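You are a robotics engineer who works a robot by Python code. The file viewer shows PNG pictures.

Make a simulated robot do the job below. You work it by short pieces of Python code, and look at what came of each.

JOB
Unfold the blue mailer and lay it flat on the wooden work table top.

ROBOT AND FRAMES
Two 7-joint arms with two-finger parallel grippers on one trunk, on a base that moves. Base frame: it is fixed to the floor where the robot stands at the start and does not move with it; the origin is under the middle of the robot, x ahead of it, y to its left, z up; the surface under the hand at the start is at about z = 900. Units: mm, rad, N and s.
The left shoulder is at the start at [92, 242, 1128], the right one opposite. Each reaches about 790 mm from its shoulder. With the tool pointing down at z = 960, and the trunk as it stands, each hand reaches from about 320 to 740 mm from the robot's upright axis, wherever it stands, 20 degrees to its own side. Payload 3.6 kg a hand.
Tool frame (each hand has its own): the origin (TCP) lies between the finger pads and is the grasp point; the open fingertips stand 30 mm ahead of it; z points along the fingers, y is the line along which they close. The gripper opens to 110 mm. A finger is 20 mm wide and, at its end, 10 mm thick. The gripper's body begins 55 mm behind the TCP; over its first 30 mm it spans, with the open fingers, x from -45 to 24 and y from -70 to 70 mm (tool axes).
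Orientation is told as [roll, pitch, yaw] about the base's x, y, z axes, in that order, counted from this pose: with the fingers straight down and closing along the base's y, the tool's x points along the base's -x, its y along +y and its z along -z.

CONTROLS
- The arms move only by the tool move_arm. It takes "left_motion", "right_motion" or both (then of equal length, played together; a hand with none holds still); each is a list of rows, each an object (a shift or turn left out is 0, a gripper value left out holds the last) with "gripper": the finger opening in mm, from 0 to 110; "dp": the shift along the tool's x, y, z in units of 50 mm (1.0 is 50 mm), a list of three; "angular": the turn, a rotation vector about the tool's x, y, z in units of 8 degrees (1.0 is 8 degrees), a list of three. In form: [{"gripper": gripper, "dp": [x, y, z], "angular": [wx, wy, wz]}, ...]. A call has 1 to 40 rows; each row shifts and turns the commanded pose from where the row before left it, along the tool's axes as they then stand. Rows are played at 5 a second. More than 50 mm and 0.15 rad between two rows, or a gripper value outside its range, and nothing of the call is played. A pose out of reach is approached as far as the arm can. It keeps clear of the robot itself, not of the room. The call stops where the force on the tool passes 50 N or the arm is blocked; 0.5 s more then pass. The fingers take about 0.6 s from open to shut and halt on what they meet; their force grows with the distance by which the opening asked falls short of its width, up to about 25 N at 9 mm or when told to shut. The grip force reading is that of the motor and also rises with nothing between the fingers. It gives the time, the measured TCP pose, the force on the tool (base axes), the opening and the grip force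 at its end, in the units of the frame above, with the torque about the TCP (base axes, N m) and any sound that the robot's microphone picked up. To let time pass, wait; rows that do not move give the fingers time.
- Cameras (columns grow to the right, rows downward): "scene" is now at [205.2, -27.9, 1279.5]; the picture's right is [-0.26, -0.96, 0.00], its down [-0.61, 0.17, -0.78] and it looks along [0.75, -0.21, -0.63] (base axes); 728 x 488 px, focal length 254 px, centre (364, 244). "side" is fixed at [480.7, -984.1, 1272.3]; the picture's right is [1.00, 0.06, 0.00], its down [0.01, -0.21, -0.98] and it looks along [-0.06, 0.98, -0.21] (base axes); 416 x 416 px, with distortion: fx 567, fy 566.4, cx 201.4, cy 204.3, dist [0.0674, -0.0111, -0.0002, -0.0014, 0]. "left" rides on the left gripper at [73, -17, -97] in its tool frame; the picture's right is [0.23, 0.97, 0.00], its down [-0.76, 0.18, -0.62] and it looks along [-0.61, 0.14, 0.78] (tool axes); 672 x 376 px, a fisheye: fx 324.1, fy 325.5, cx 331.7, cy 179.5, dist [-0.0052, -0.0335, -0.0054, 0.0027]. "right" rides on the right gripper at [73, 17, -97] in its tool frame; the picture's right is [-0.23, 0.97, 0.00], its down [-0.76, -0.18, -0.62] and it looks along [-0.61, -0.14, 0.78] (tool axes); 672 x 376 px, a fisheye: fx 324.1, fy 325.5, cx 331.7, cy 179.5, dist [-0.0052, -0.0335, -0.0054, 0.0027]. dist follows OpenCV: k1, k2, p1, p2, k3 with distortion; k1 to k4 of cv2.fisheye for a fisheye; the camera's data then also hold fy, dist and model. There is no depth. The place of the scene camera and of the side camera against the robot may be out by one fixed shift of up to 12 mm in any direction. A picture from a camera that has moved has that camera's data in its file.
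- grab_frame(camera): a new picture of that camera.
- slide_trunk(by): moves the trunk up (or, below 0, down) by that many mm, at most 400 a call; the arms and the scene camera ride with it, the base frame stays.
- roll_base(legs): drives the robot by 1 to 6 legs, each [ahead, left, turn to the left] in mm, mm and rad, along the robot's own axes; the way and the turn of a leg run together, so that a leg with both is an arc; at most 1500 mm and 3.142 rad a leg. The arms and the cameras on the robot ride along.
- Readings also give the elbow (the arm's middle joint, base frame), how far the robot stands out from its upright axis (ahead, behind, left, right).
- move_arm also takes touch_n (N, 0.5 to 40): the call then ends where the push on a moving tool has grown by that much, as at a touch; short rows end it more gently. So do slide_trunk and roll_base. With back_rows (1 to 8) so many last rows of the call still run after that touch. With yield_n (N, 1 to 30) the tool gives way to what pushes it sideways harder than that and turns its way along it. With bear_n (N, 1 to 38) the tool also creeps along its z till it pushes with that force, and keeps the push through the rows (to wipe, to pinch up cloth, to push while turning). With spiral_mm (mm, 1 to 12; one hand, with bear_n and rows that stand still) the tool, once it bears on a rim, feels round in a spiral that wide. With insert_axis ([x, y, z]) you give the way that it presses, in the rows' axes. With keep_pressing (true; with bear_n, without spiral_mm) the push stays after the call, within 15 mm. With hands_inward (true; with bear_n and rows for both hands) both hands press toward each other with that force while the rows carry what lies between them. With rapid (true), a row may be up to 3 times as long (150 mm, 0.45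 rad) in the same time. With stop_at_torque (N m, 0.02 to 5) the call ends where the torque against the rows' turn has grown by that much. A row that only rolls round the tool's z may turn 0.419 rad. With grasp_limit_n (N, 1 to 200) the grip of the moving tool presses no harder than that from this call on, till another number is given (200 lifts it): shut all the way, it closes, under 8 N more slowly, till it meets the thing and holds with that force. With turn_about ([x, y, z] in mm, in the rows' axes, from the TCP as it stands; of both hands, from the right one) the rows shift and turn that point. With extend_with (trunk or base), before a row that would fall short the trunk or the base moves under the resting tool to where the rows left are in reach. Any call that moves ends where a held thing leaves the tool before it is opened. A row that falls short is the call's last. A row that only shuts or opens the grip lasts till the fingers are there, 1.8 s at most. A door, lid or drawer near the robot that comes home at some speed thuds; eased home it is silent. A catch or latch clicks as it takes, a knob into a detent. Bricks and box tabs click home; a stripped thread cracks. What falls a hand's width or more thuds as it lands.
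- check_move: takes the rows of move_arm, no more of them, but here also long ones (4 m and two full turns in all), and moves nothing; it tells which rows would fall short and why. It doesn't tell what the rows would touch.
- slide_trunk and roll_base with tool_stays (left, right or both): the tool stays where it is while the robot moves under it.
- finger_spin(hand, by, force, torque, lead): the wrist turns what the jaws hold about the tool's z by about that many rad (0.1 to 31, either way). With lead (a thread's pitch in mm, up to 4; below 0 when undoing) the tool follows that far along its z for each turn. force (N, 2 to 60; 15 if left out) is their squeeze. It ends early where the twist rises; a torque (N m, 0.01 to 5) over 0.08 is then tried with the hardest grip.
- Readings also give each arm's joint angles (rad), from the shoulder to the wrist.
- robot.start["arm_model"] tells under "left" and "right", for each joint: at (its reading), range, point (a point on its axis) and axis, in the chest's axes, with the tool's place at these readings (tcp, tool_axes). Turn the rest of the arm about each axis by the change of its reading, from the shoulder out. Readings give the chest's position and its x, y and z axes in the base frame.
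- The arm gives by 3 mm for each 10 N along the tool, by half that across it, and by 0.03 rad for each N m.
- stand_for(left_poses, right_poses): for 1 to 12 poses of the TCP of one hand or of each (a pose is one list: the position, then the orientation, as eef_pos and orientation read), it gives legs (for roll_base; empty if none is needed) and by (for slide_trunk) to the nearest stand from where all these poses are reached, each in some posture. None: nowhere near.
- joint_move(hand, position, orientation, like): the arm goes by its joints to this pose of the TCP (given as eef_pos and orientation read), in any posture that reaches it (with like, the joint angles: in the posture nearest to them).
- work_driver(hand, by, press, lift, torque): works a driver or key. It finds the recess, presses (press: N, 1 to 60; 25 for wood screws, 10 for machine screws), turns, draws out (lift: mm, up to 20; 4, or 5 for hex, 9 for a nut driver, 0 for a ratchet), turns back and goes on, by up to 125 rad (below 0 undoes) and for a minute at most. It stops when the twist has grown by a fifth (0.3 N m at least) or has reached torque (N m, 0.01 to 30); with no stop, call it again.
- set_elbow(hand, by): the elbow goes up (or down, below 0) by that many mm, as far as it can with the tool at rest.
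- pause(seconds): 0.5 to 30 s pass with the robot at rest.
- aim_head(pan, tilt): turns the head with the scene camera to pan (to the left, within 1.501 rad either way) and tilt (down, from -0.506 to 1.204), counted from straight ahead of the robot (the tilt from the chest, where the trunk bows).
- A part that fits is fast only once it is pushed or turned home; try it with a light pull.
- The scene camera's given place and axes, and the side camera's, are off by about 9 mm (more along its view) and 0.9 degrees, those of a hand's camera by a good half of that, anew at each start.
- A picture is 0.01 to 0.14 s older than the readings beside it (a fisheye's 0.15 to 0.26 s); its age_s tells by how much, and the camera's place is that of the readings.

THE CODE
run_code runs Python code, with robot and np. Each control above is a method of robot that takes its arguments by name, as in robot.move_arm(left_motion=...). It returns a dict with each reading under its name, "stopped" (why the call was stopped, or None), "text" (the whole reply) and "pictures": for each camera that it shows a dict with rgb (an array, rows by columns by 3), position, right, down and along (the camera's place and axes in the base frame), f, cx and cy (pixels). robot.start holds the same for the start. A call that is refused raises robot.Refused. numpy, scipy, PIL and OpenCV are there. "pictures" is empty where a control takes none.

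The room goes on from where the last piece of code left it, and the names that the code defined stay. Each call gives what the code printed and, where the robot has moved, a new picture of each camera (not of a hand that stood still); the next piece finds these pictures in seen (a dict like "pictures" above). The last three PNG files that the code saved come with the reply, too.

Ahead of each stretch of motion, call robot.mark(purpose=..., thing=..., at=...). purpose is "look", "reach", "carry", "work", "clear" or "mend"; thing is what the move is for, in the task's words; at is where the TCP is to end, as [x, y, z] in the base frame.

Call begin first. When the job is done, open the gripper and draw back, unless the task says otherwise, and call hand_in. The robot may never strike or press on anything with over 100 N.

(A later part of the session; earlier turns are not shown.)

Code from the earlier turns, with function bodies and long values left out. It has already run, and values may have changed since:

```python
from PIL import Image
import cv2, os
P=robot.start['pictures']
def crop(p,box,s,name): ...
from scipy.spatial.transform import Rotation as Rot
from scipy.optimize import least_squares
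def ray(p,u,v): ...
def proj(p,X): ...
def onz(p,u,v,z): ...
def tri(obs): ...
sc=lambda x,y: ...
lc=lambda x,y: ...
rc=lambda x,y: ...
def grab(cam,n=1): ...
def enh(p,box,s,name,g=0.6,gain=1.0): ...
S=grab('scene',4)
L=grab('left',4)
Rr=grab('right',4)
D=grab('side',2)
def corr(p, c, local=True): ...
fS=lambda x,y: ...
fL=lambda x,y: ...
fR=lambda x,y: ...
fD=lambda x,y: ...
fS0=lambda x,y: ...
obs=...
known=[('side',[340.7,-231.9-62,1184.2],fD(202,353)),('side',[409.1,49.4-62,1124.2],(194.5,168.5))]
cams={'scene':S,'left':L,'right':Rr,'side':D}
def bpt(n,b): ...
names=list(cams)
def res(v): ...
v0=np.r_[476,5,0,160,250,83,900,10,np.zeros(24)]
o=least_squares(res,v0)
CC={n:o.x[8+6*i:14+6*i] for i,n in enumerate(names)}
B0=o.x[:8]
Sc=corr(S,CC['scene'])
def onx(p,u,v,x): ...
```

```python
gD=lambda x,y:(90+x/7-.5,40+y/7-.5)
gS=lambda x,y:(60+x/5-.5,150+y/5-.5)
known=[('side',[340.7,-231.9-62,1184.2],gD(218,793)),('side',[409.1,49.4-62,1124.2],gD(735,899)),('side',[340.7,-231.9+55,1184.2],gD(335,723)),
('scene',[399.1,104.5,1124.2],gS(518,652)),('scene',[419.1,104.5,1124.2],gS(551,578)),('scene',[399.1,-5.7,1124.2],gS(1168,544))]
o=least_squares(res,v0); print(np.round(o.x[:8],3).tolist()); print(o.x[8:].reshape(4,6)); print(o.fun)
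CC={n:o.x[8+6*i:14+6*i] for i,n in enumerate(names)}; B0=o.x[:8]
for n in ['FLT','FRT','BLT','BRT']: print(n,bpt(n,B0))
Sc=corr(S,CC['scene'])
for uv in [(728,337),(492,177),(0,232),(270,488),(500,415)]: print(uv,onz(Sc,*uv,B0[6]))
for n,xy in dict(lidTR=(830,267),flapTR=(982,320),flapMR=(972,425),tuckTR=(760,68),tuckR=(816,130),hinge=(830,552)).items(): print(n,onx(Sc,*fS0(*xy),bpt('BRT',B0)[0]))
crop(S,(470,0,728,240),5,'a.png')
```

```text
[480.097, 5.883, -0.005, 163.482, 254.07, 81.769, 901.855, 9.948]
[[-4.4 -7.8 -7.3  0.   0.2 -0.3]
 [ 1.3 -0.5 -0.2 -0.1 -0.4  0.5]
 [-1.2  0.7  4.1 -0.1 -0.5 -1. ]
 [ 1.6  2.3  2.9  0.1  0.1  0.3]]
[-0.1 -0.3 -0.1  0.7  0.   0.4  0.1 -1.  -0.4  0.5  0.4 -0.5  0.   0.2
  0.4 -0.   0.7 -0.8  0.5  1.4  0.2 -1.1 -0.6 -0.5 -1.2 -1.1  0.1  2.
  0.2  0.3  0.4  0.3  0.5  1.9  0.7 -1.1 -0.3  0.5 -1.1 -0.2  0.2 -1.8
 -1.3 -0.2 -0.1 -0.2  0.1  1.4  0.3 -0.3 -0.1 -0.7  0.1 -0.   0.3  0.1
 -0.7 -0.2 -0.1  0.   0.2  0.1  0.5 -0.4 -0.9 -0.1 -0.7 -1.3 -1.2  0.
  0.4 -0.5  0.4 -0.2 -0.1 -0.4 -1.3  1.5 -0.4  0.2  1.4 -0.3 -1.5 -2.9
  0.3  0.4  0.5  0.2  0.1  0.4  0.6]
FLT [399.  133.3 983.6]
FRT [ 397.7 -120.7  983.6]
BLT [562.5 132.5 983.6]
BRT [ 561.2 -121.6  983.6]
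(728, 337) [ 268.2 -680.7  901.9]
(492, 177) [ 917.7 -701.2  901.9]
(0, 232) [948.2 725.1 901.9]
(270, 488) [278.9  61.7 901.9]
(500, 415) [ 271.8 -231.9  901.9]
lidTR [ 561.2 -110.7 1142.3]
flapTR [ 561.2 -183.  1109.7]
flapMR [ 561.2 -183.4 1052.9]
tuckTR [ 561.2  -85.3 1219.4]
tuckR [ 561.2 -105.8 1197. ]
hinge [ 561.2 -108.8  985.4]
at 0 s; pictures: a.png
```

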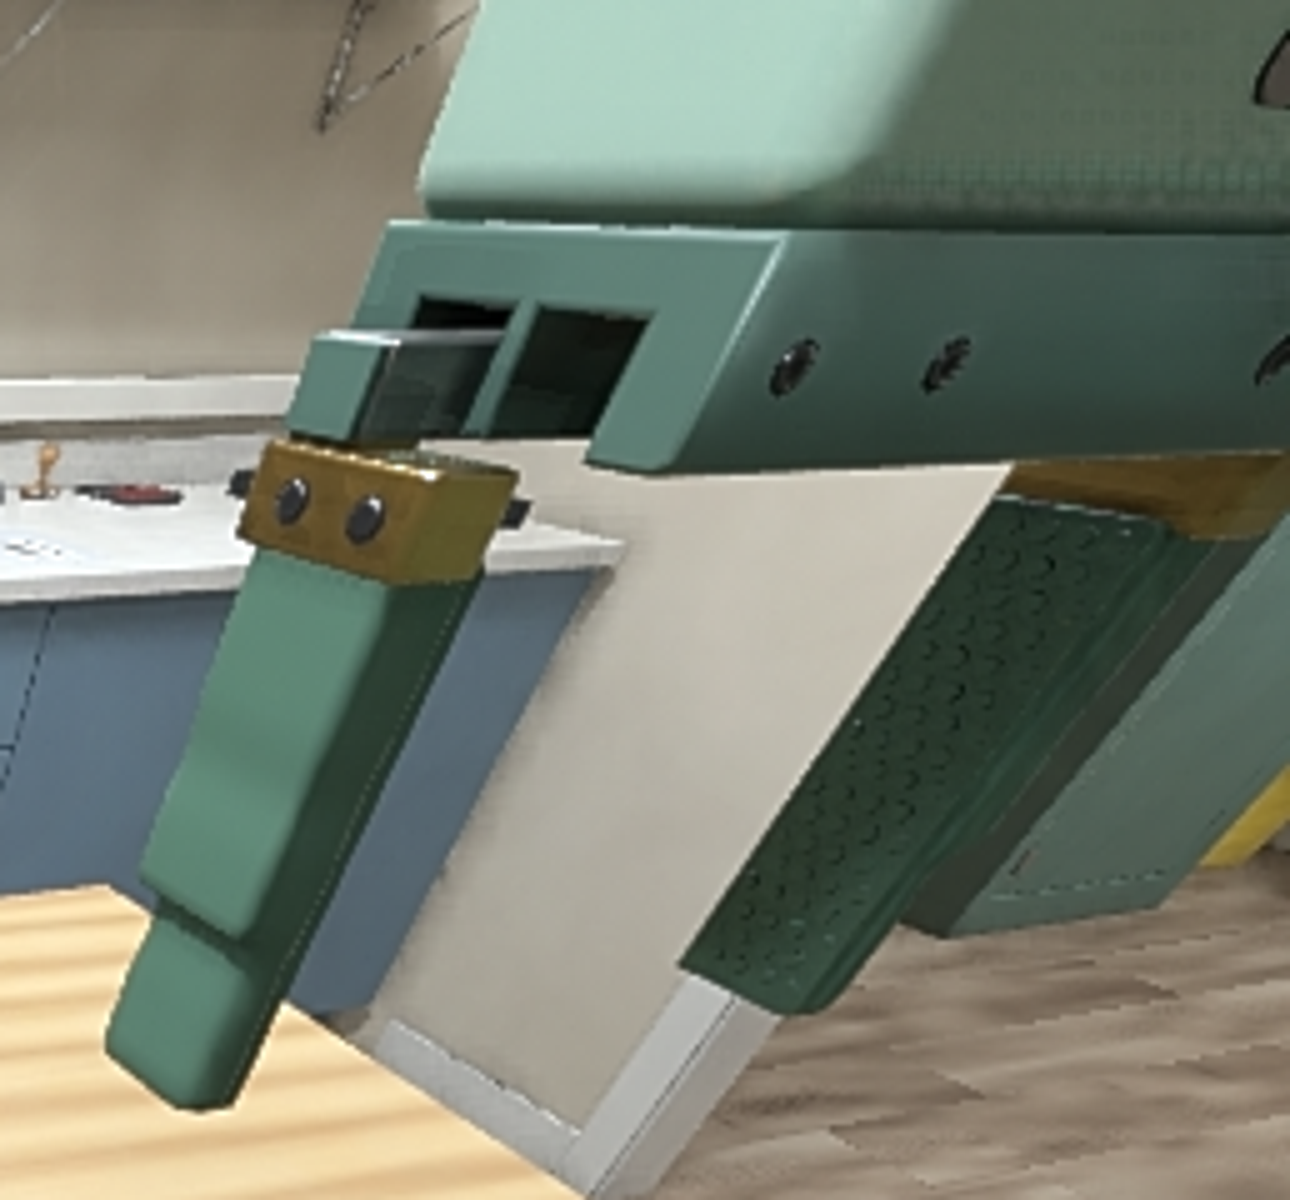

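```python
from scipy.spatial.transform import Slerp
R0=np.diag([-1.,1,-1])
def RM(r=0,p=0,y=0,deg=True):
    return Rot.from_euler('xyz',[r,p,y],degrees=deg).as_matrix()@R0
def rpy(R): return Rot.from_matrix(R@R0).as_euler('xyz')
last=dict(robot.start)
def meas(h,r=None):
    r=r or last
    return np.array(r[h+'_eef_pos'],float),RM(*r[h+'_orientation'],deg=False)
cmd={h:[*meas(h),110.] for h in('left','right')}
def dense(h,wps,step=30,astep=0.12,start=None):
    # wps: list of (pos,R or None,grip or None[,nrows])
    p,R,g=start or cmd[h]; out=[]
    for w in wps:
        p1=np.array(w[0],float) if w[0] is not None else p; R1=R if w[1] is None else w[1]; g1=g if w[2] is None else w[2]
        rv=Rot.from_matrix(R.T@R1).as_rotvec()
        n=w[3] if len(w)>3 else max(1,int(np.ceil(max(np.linalg.norm(p1-p)/step,np.linalg.norm(rv)/astep)-1e-6)))
        for i in range(1,n+1):
            t=i/n; out.append((p+(p1-p)*t,R@Rot.from_rotvec(rv*t).as_matrix(),g+(g1-g)*t))
        p,R,g=p1,R1,g1
    return out
def rows(h,poses):
    p,R,g=cmd[h]; out=[]
    for p1,R1,g1 in poses:
        out.append({'gripper':float(np.clip(g1,0,110)),'dp':(R.T@(p1-p)/50).tolist(),'angular':(Rot.from_matrix(R.T@R1).as_rotvec()/np.radians(8)).tolist()})
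        p,R=p1,R1
    return out
def _args(Lp,Rp):
    n=max(len(Lp or []),len(Rp or [])); a={}
    for h,ps in(('left',Lp),('right',Rp)):
        if ps: a[h+'_motion']=rows(h,ps+[ps[-1]]*(n-len(ps)))
    return a
def chk(Lp=None,Rp=None):
    r=robot.check_move(**_args(Lp,Rp)); print(r['text']); return r
def show(r):
    print('t',r.get('clock'),'stopped:',r['stopped'])
    for h in('left','right'):
        if h+'_eef_pos' in r: print(h,r[h+'_eef_pos'],np.round(np.degrees(r[h+'_orientation']),1),'F',r[h+'_wrist_force'],'T',r[h+'_wrist_torque'],'w',r[h+'_width'],'gf',r[h+'_grip_force'],'q',r[h+'_joint angles'])
    for l in r['text'].split('\n'):
        if not(l.startswith(('left_','right_','clock','trunk travel','robot x','stands out','chest','head pan'))): print('  |',l)
def go(Lp=None,Rp=None,sync=(),**kw):
    global last
    r=robot.move_arm(**_args(Lp,Rp),**kw); last={**last,**r}
    for h,ps in(('left',Lp),('right',Rp)):
        if ps:
            cmd[h]=list(ps[-1])
            if r['stopped'] or h in sync: cmd[h]=[*meas(h),ps[-1][2]]
    show(r); return r
Lp=dense('left',[((455,45,1090),RM(),95,4),((478,40,1010),RM(),80,4)])
Rp=dense('right',[((420,-150,1130),RM(),75,4),((470,-116,1045),RM(),40,4)])
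chk(Lp+dense('left',[((478,40,934),None,None)],start=Lp[-1]),Rp+dense('right',[((470,-116,985),None,None)],start=Rp[-1]))
```

```text
every row is in reach
at 0 s; pictures: scene, side
```

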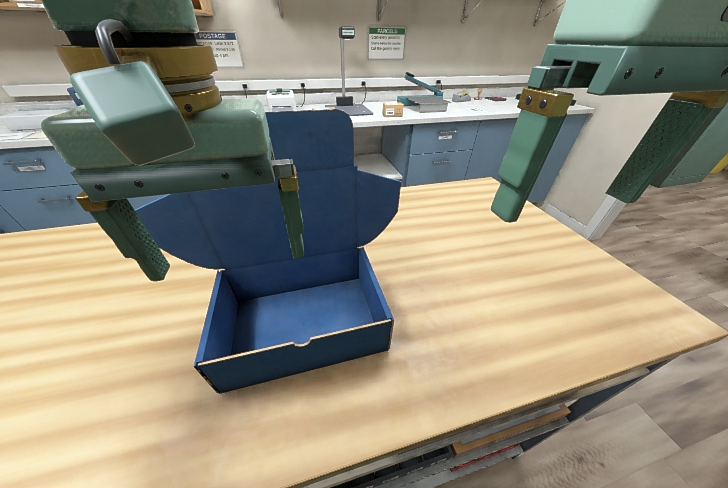

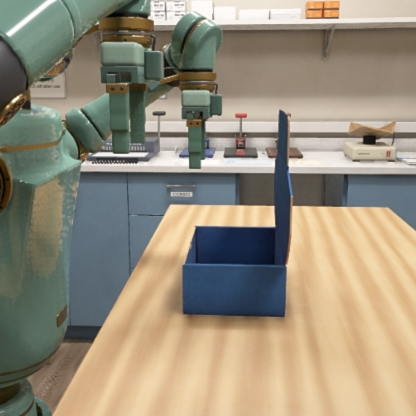

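```python
Lp=dense('left',[((452,45,1090),RM(),98,3),((474,41,1020),RM(),86,3),((476,40,955),RM(),80,3)])
Rp=dense('right',[((405,-168,1150),RM(),85,3),((455,-124,1085),RM(),55,3),((470,-116,1030),RM(),40,3)])
robot.mark(purpose='reach',thing='blue mailer: floor and right side wall',at=[470,-116,1030])
r=go(Lp,Rp)
```

```text
t 3.0 stopped: None
left [475.5, 40.2, 954.8] [-0.3 -0.2  0.1] F [0.5, 0.2, 0.0] T [-0.03, -0.02, 0.03] w 80.0 gf 0.1 q [1.923, 0.339, -1.698, 1.74, 2.241, -1.765, 1.932]
right [470.6, -117.0, 1031.2] [ 0.1 -0.1  0.2] F [-0.6, 0.4, -1.2] T [0.0, -0.03, 0.01] w 40.1 gf 0.1 q [2.021, 0.565, -1.574, 1.85, -1.998, 2.002, -2.515]
  | left joints allow a turn about the tool's z of: [5.585, -1.745]
  | right joints allow a turn about the tool's z of: [5.934, -0.524]
at 3 s; pictures: scene, right, left, side
```

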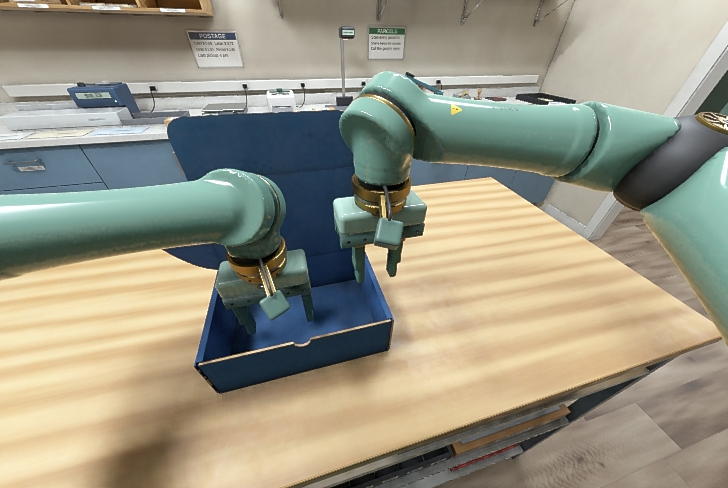

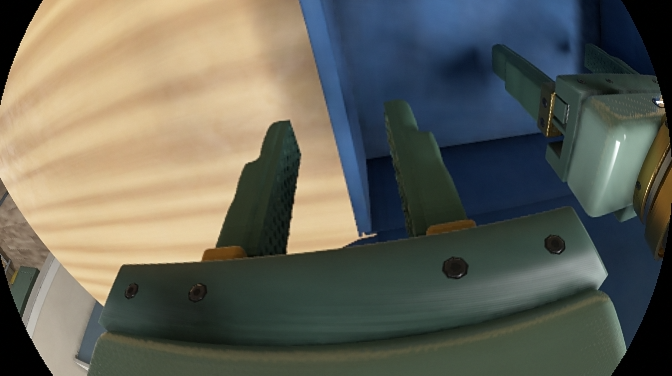

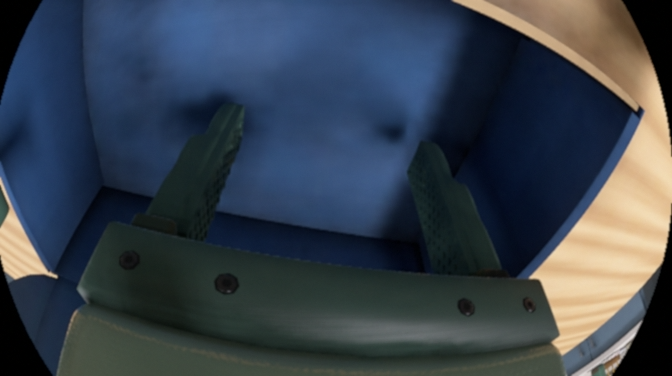

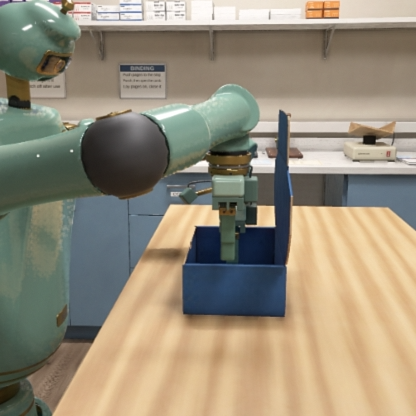

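```python
Rr=grab('right',3);L=grab('left',3)
enh(Rr,(260,0,440,260),4.5,'a.png',0.7,1.3)
enh(L,(0,0,220,300),4,'b.png',0.7,1.6)
Rc=corr(Rr,CC['right']);Lc=corr(L,CC['left'])
for uv in [(299.5,0),(319,0),(358,232),(370,232)]: print(uv,onz(Rc,*uv,983.6),onz(Rr,*uv,983.6))
for uv in [(84,10),(86,100),(103,185)]: print(uv,onz(Lc,*uv,904))
print(proj(Rc,[[460.6,-137,1001.2],[480.6,-137,1001.2],[460.6,-97,1001.2],[480.6,-97,1001.2]]))
print(proj(Rr,[[460.6,-137,1001.2],[480.6,-137,1001.2],[460.6,-97,1001.2],[480.6,-97,1001.2]]))
```

```text
(299.5, 0) [ 413.9 -121.1  983.6] [ 411.6 -117.   983.6]
(319, 0) [ 415.9 -113.   983.6] [ 413.8 -108.8  983.6]
(358, 232) [ 559.4 -121.8  983.6] [ 560.  -118.9  983.6]
(370, 232) [ 561.1 -114.   983.6] [ 562.  -111.   983.6]
(84, 10) [ 431.8 -109.7  904. ]
(86, 100) [ 490.7 -112.7  904. ]
(103, 185) [ 561.2 -114.   904. ]
[[287.8 117.2]
 [300.  153.8]
 [377.8  99.8]
 [384.1 138.8]]
[[282.4 121.7]
 [295.  157. ]
 [369.6 103.3]
 [376.6 141. ]]
at 3 s; pictures: a.png, b.png
```

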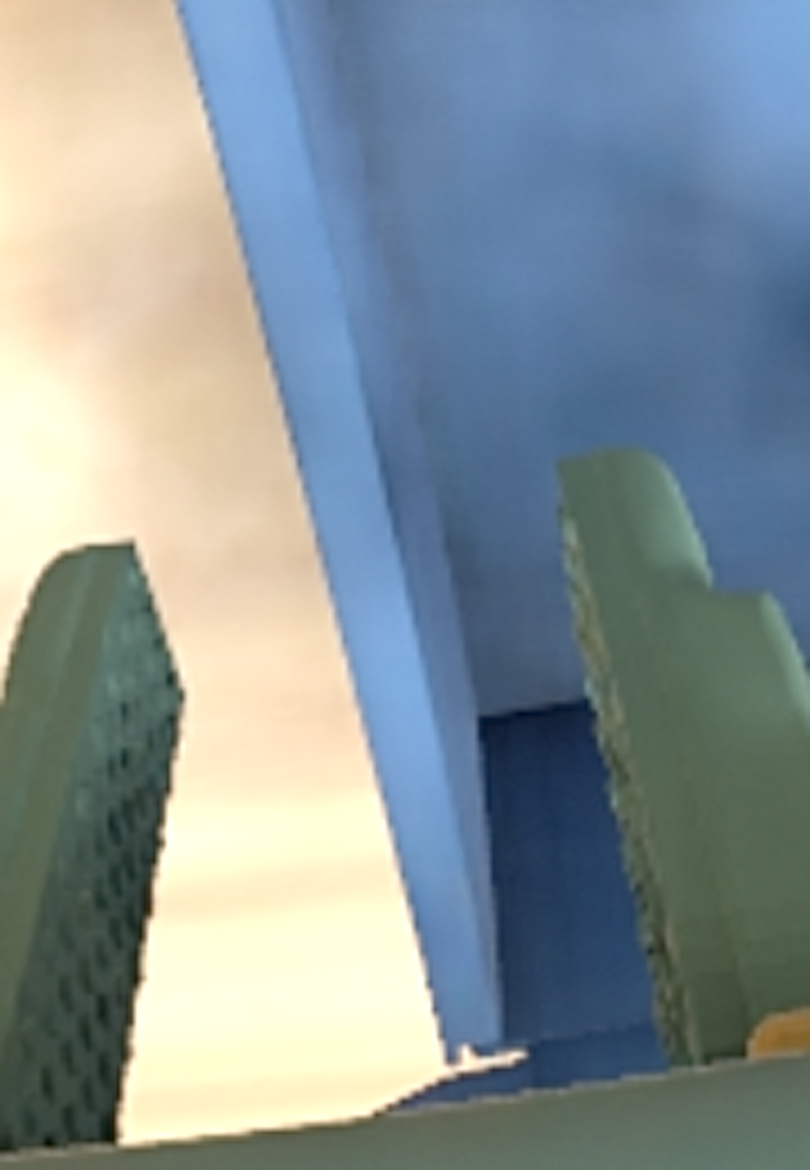

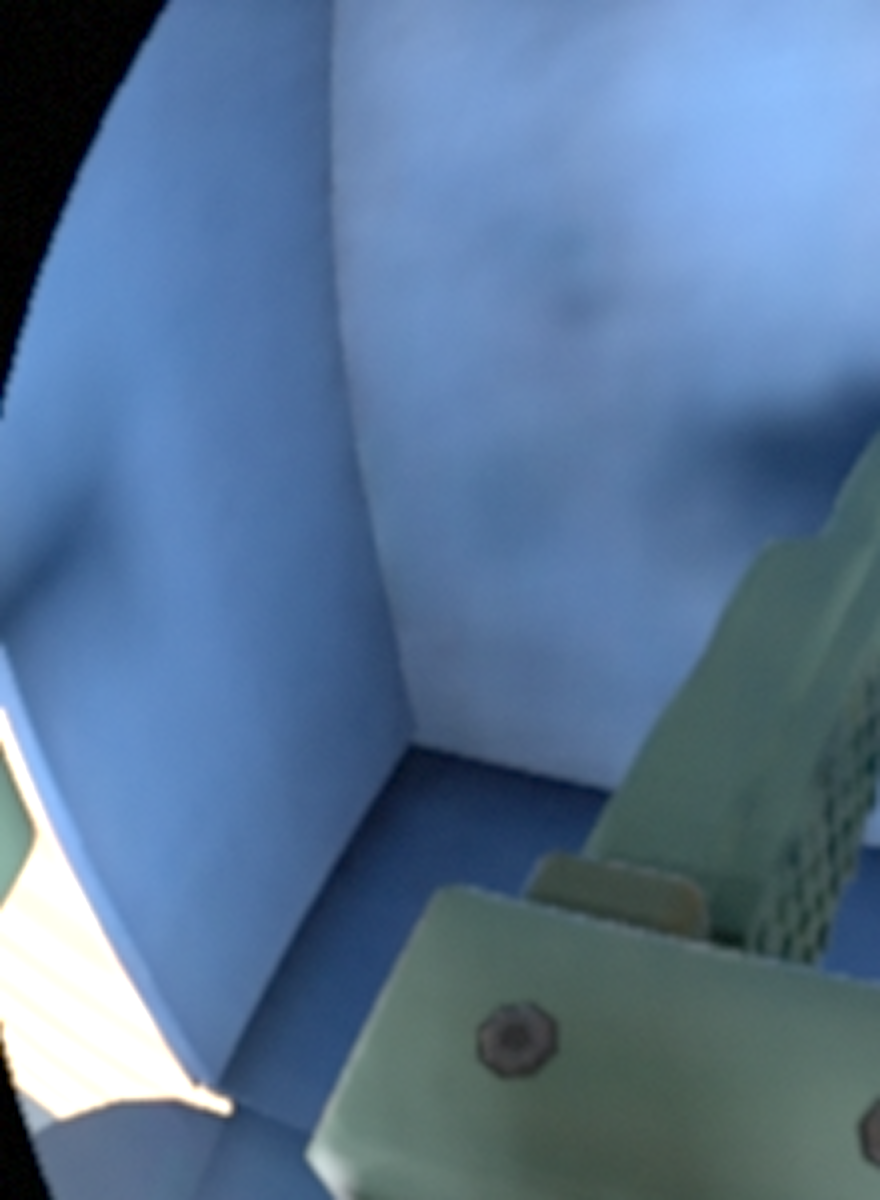

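```python
robot.mark(purpose='reach',thing='blue mailer: floor and right side wall',at=[475,-118,992])
r=go(dense('left',[((476,40,940),None,80,3)]),dense('right',[((475,-117.5,992),None,22,3)]))
robot.mark(purpose='work',thing='hold the blue mailer down by its floor',at=[476,40,933])
r=go(dense('left',[(None,None,None,5)]),None,bear_n=20,keep_pressing=True,sync=('left',))
```

```text
t 4.1 stopped: None
left [476.1, 40.3, 940.0] [-0.3 -0.2  0.1] F [0.3, -0.4, -0.6] T [0.01, 0.03, 0.01] w 80.0 gf 0.0 q [1.892, 0.339, -1.709, 1.738, 2.201, -1.744, 1.925]
right [475.0, -116.6, 992.8] [0.1 0.1 0.1] F [-0.2, 0.1, 0.0] T [0.0, 0.01, 0.01] w 21.8 gf 0.1 q [1.944, 0.571, -1.606, 1.861, -2.04, 1.929, -2.478]
  | left joints allow a turn about the tool's z of: [5.585, -1.745]
  | right joints allow a turn about the tool's z of: [5.934, -0.524]
t 5.3 stopped: None
left [475.5, 41.1, 933.2] [-0.1 -0.3  0.1] F [-0.3, 4.4, 20.8] T [0.23, 0.05, 0.04] w 80.4 gf 0.7 q [1.878, 0.332, -1.716, 1.731, 2.182, -1.737, 1.923]
right [473.2, -116.5, 993.1] [ 0.1 -0.1  0.1] F [0.3, -0.1, 0.4] T [-0.01, 0.01, -0.01] w 21.8 gf 0.1 q [1.943, 0.571, -1.606, 1.861, -2.04, 1.927, -2.478]
  | left joints allow a turn about the tool's z of: [5.411, -1.745]
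at 5 s; pictures: scene, right, left, side
```

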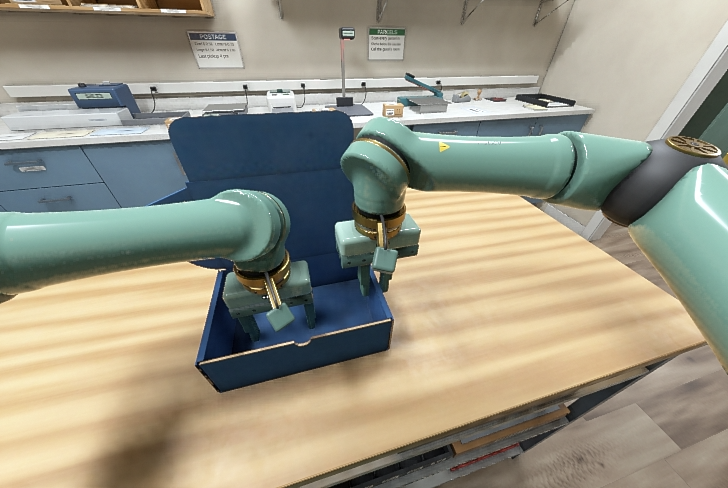

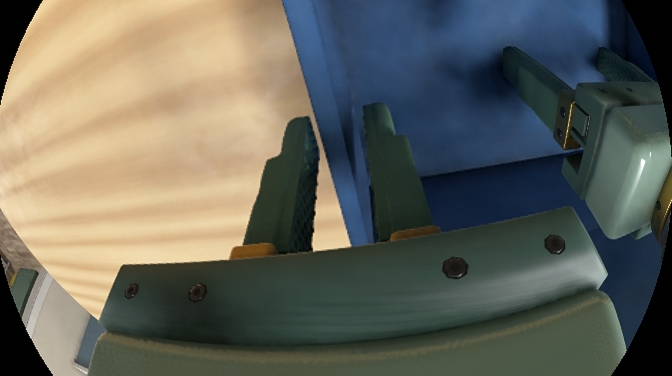

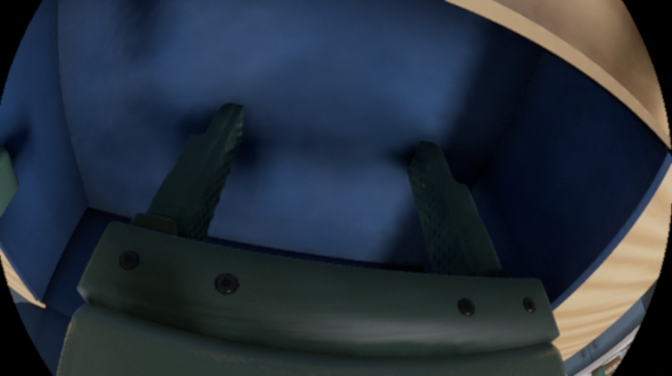

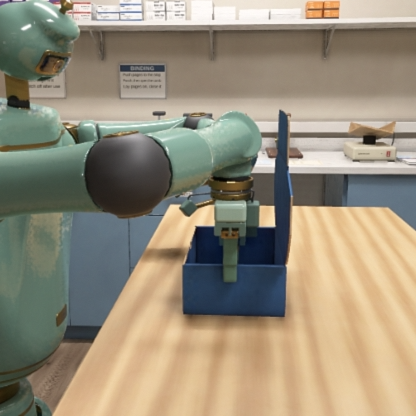

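```python
L0=grab('left',3);Rr0=grab('right',3)
robot.mark(purpose='work',thing='right inner wall of the blue mailer: draw its tabs out of the slots',at=[474,-118,1000])
p=cmd['right'][0]
r=go(None,dense('right',[(p+[0,-1,0],None,0,1),(None,None,0,4)]),grasp_limit_n=7)
```

```text
t 6.8 stopped: None
left [475.5, 41.1, 933.3] [-0.1 -0.3  0.1] F [-0.9, 3.9, 18.9] T [0.23, 0.14, -0.01] w 80.4 gf 0.5 q [1.878, 0.332, -1.716, 1.733, 2.182, -1.738, 1.925]
right [473.0, -116.7, 994.1] [ 0.  -0.2  0.1] F [-0.6, -0.1, -0.1] T [0.01, -0.04, -0.05] w 9.2 gf 12.3 q [1.944, 0.572, -1.607, 1.864, -2.042, 1.927, -2.477]
  | right joints allow a turn about the tool's z of: [5.934, -0.524]
at 7 s; pictures: scene, right, side
```

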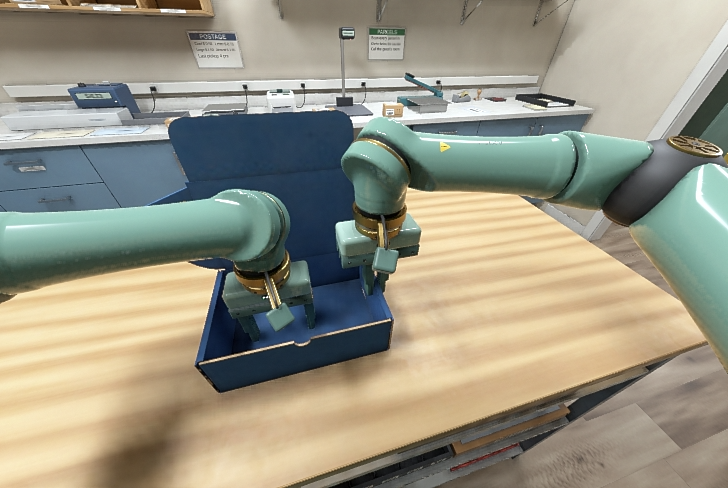

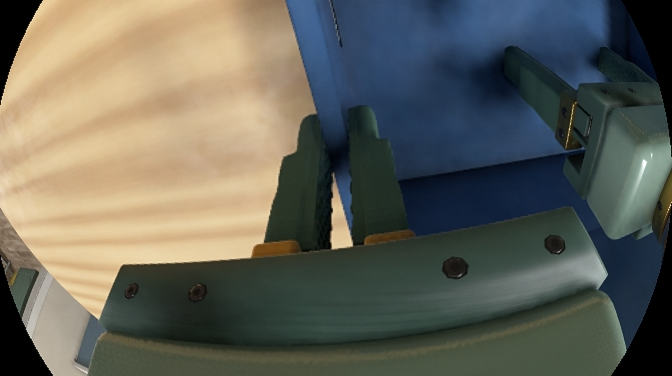

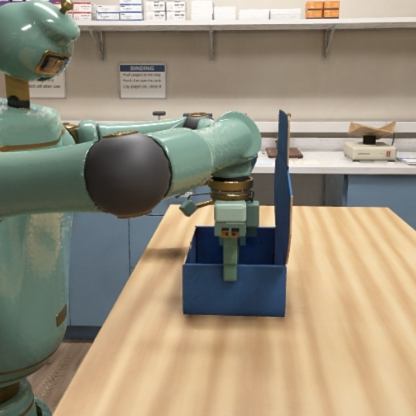

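```python
L=grab('left',3);Rr=grab('right',3)
def pair(p,q,box,s,name,g=0.7,gain=1.5):
    enh(p,box,s,'t1.png',g,gain);enh(q,box,s,'t2.png',g,gain)
    a=np.hstack([np.array(Image.open('t1.png')),np.array(Image.open('t2.png'))]);os.remove('t1.png');os.remove('t2.png');Image.fromarray(a).save(name)
pair(Rr0,Rr,(270,0,400,200),5,'a.png')
pair(L0,L,(0,0,160,320),3.5,'b.png',0.7,2)
```

```text
at 7 s; pictures: a.png, b.png
```

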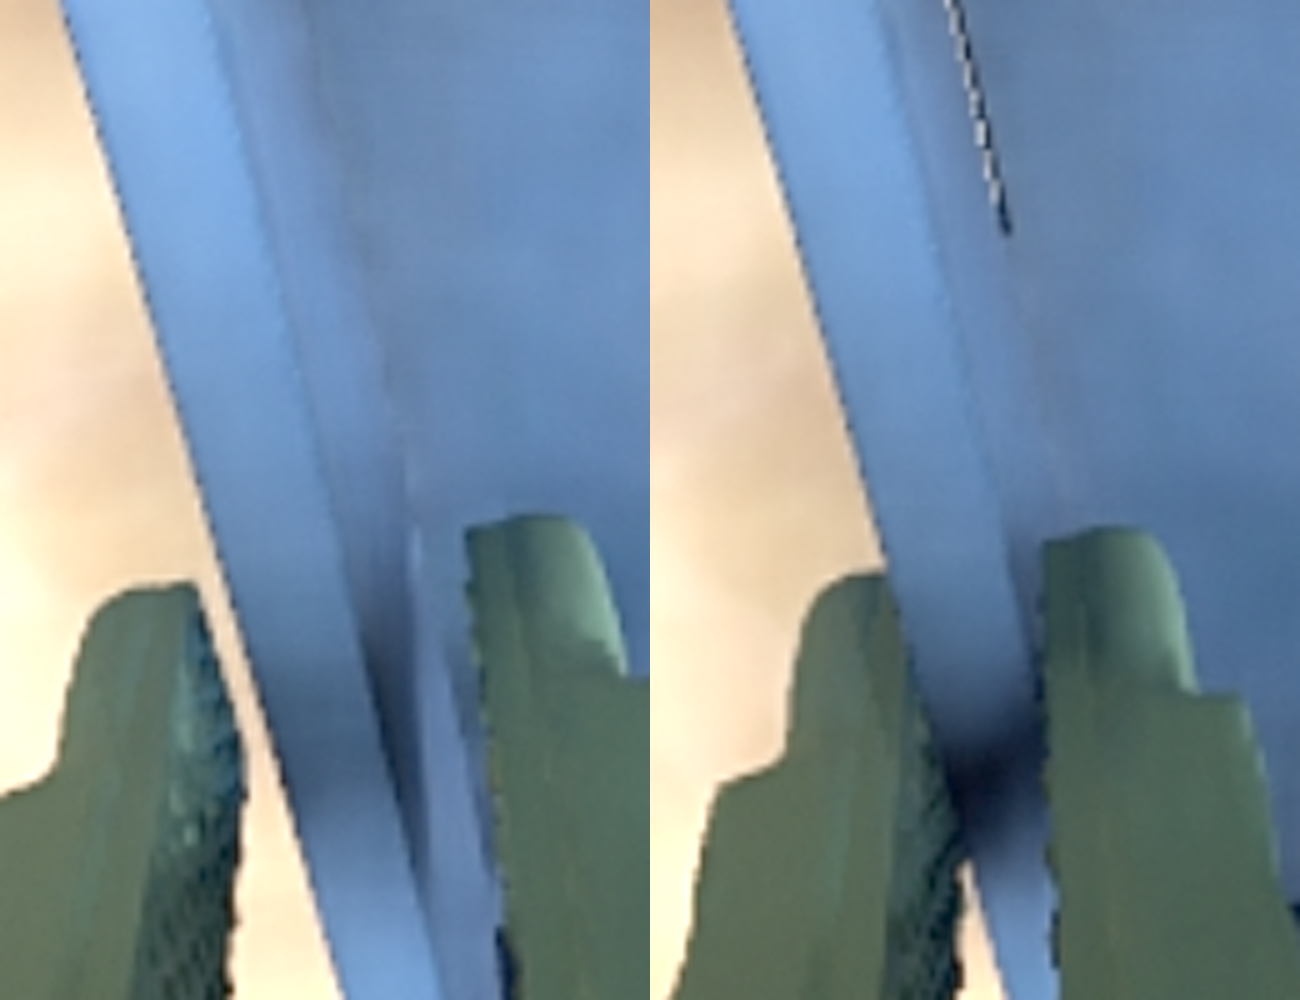

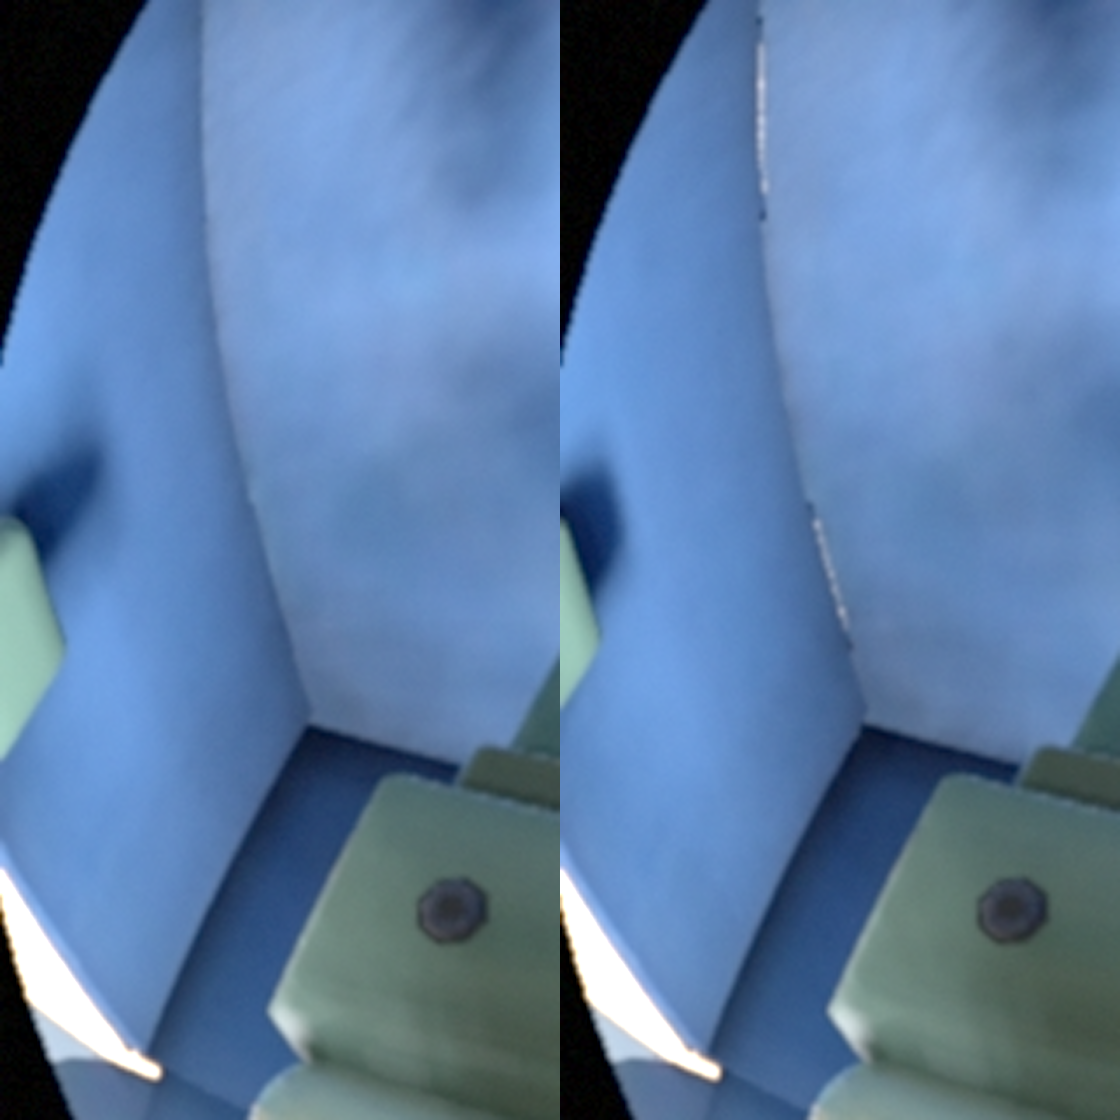

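```python
p=cmd['right'][0]
r=go(None,dense('right',[(p+[0,0,7],None,0,4)]))
L1=grab('left',3);Rr1=grab('right',3)
pair(Rr,Rr1,(270,0,400,200),5,'a.png')
pair(L,L1,(0,0,160,320),3.5,'b.png',0.7,2)
```

```text
t 7.9 stopped: None
left [477.0, 38.3, 933.7] [-0.9 -0.3  0.2] F [-1.1, 0.2, 21.0] T [-0.24, 0.14, 0.03] w 80.2 gf 0.4 q [1.876, 0.34, -1.707, 1.738, 2.178, -1.728, 1.92]
right [473.0, -118.4, 996.9] [-0.1 -0.2  0.1] F [0.1, 4.0, -10.6] T [-0.13, 0.0, 0.01] w 9.2 gf 12.6 q [1.957, 0.571, -1.607, 1.861, -2.037, 1.936, -2.484]
  | right joints allow a turn about the tool's z of: [5.934, -0.524]
at 8 s; pictures: scene, right, side, a.png, b.png
```

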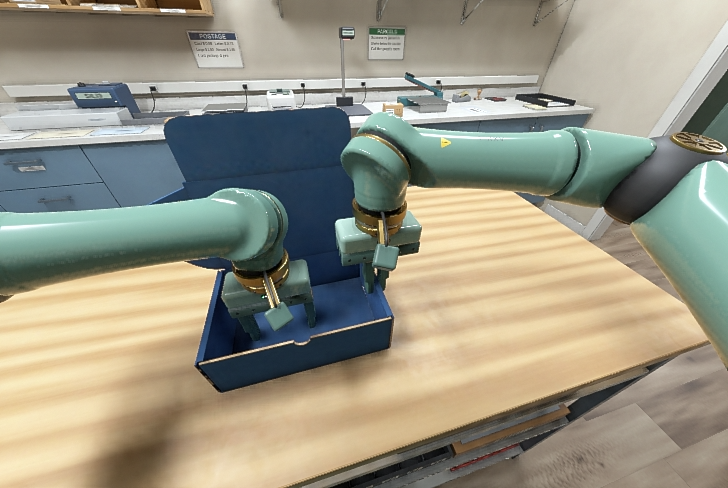

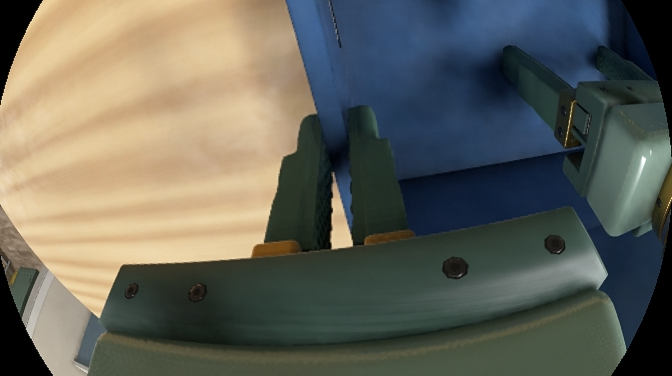

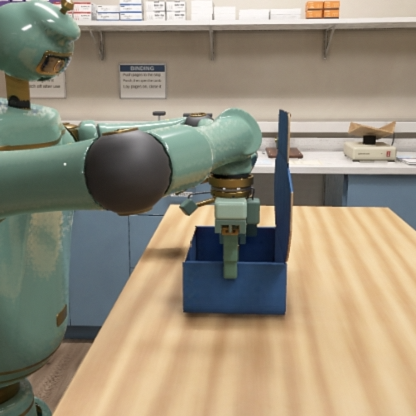

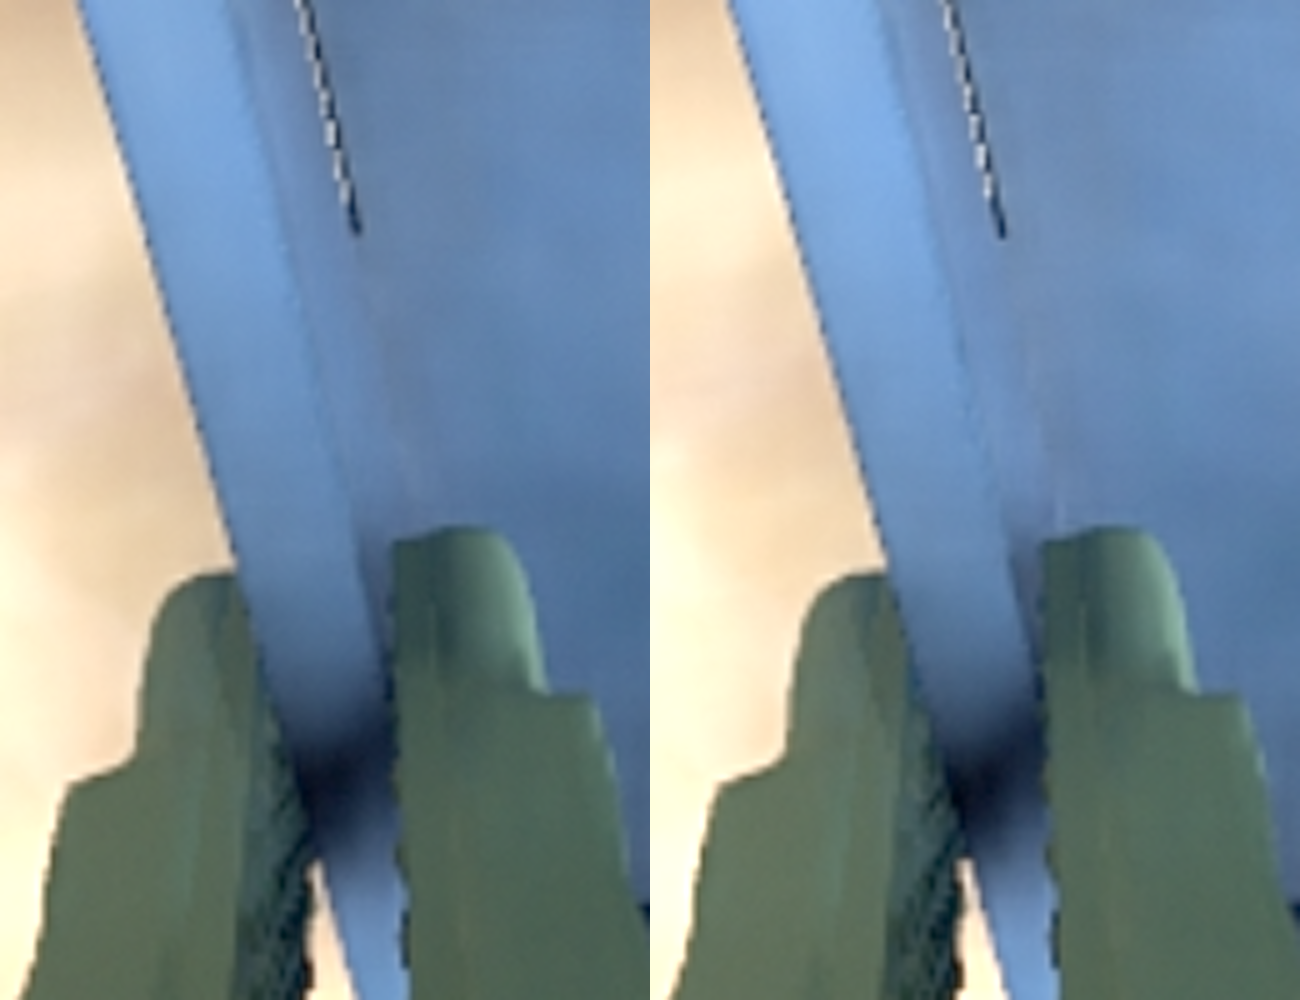

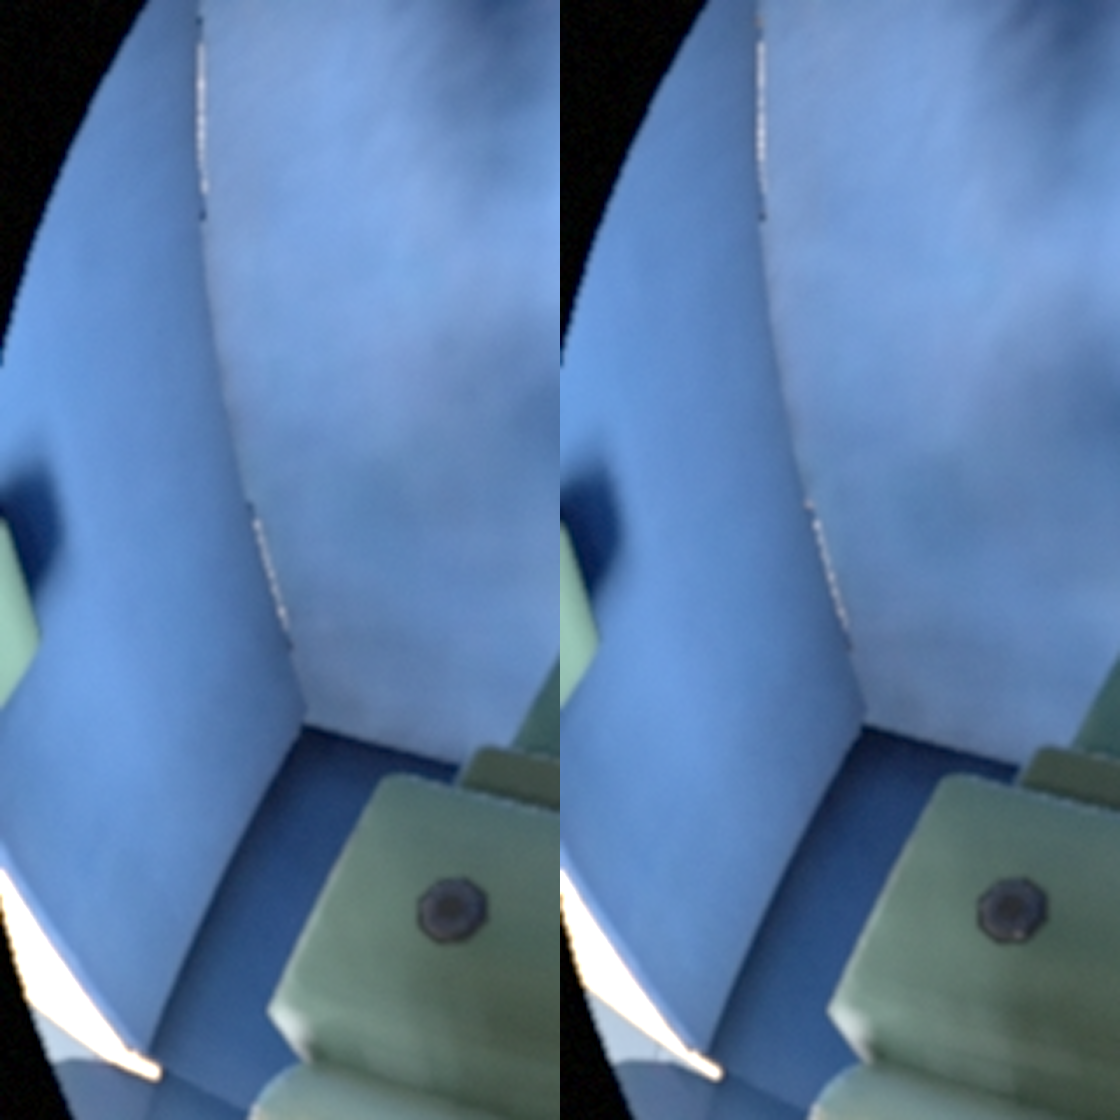

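```python
def rollpose(P0,th,sg,d0=19.5,t=9.2,lift=0):
    # P0: commanded TCP at the upright pinch; sg=-1 right wall (outward = -y)
    a=np.radians(th); d=(d0+t*np.sin(a))/np.cos(a); w=t*np.cos(a)+d*np.sin(a)
    out=-(w/2*np.cos(a)-30*np.sin(a)-t/2); dz=w/2*np.sin(a)+30*np.cos(a)-30
    return (np.array(P0)+[0,sg*out,dz+lift],RM(-sg*th,0,0),0)
P0=np.array([475,-118.5,992.])
Rp=[rollpose(P0,th,-1,lift=l) for th,l in [(3,4),(6,2),(9,1),(12,1)]]
r=go(None,Rp,stop_at_torque=1.2)
L2=grab('left',3);Rr2=grab('right',3)
pair(Rr1,Rr2,(250,0,420,200),4,'a.png')
pair(L1,L2,(0,0,160,320),3.5,'b.png',0.7,2)
```

```text
t 9.3 stopped: None
left [475.7, 39.8, 933.6] [-0.3 -0.4  0.2] F [-0.8, 1.2, 20.3] T [0.12, 0.1, 0.09] w 80.2 gf 0.5 q [1.878, 0.333, -1.714, 1.735, 2.18, -1.733, 1.923]
right [473.9, -122.5, 995.4] [11.7 -0.3  0.1] F [0.0, -3.0, -7.9] T [-0.18, 0.08, -0.01] w 12.6 gf 8.5 q [1.845, 0.698, -1.489, 1.915, -1.965, 1.784, -2.473]
  | right joints allow a turn about the tool's z of: [5.934, -0.524]
at 9 s; pictures: scene, right, side, a.png, b.png
```

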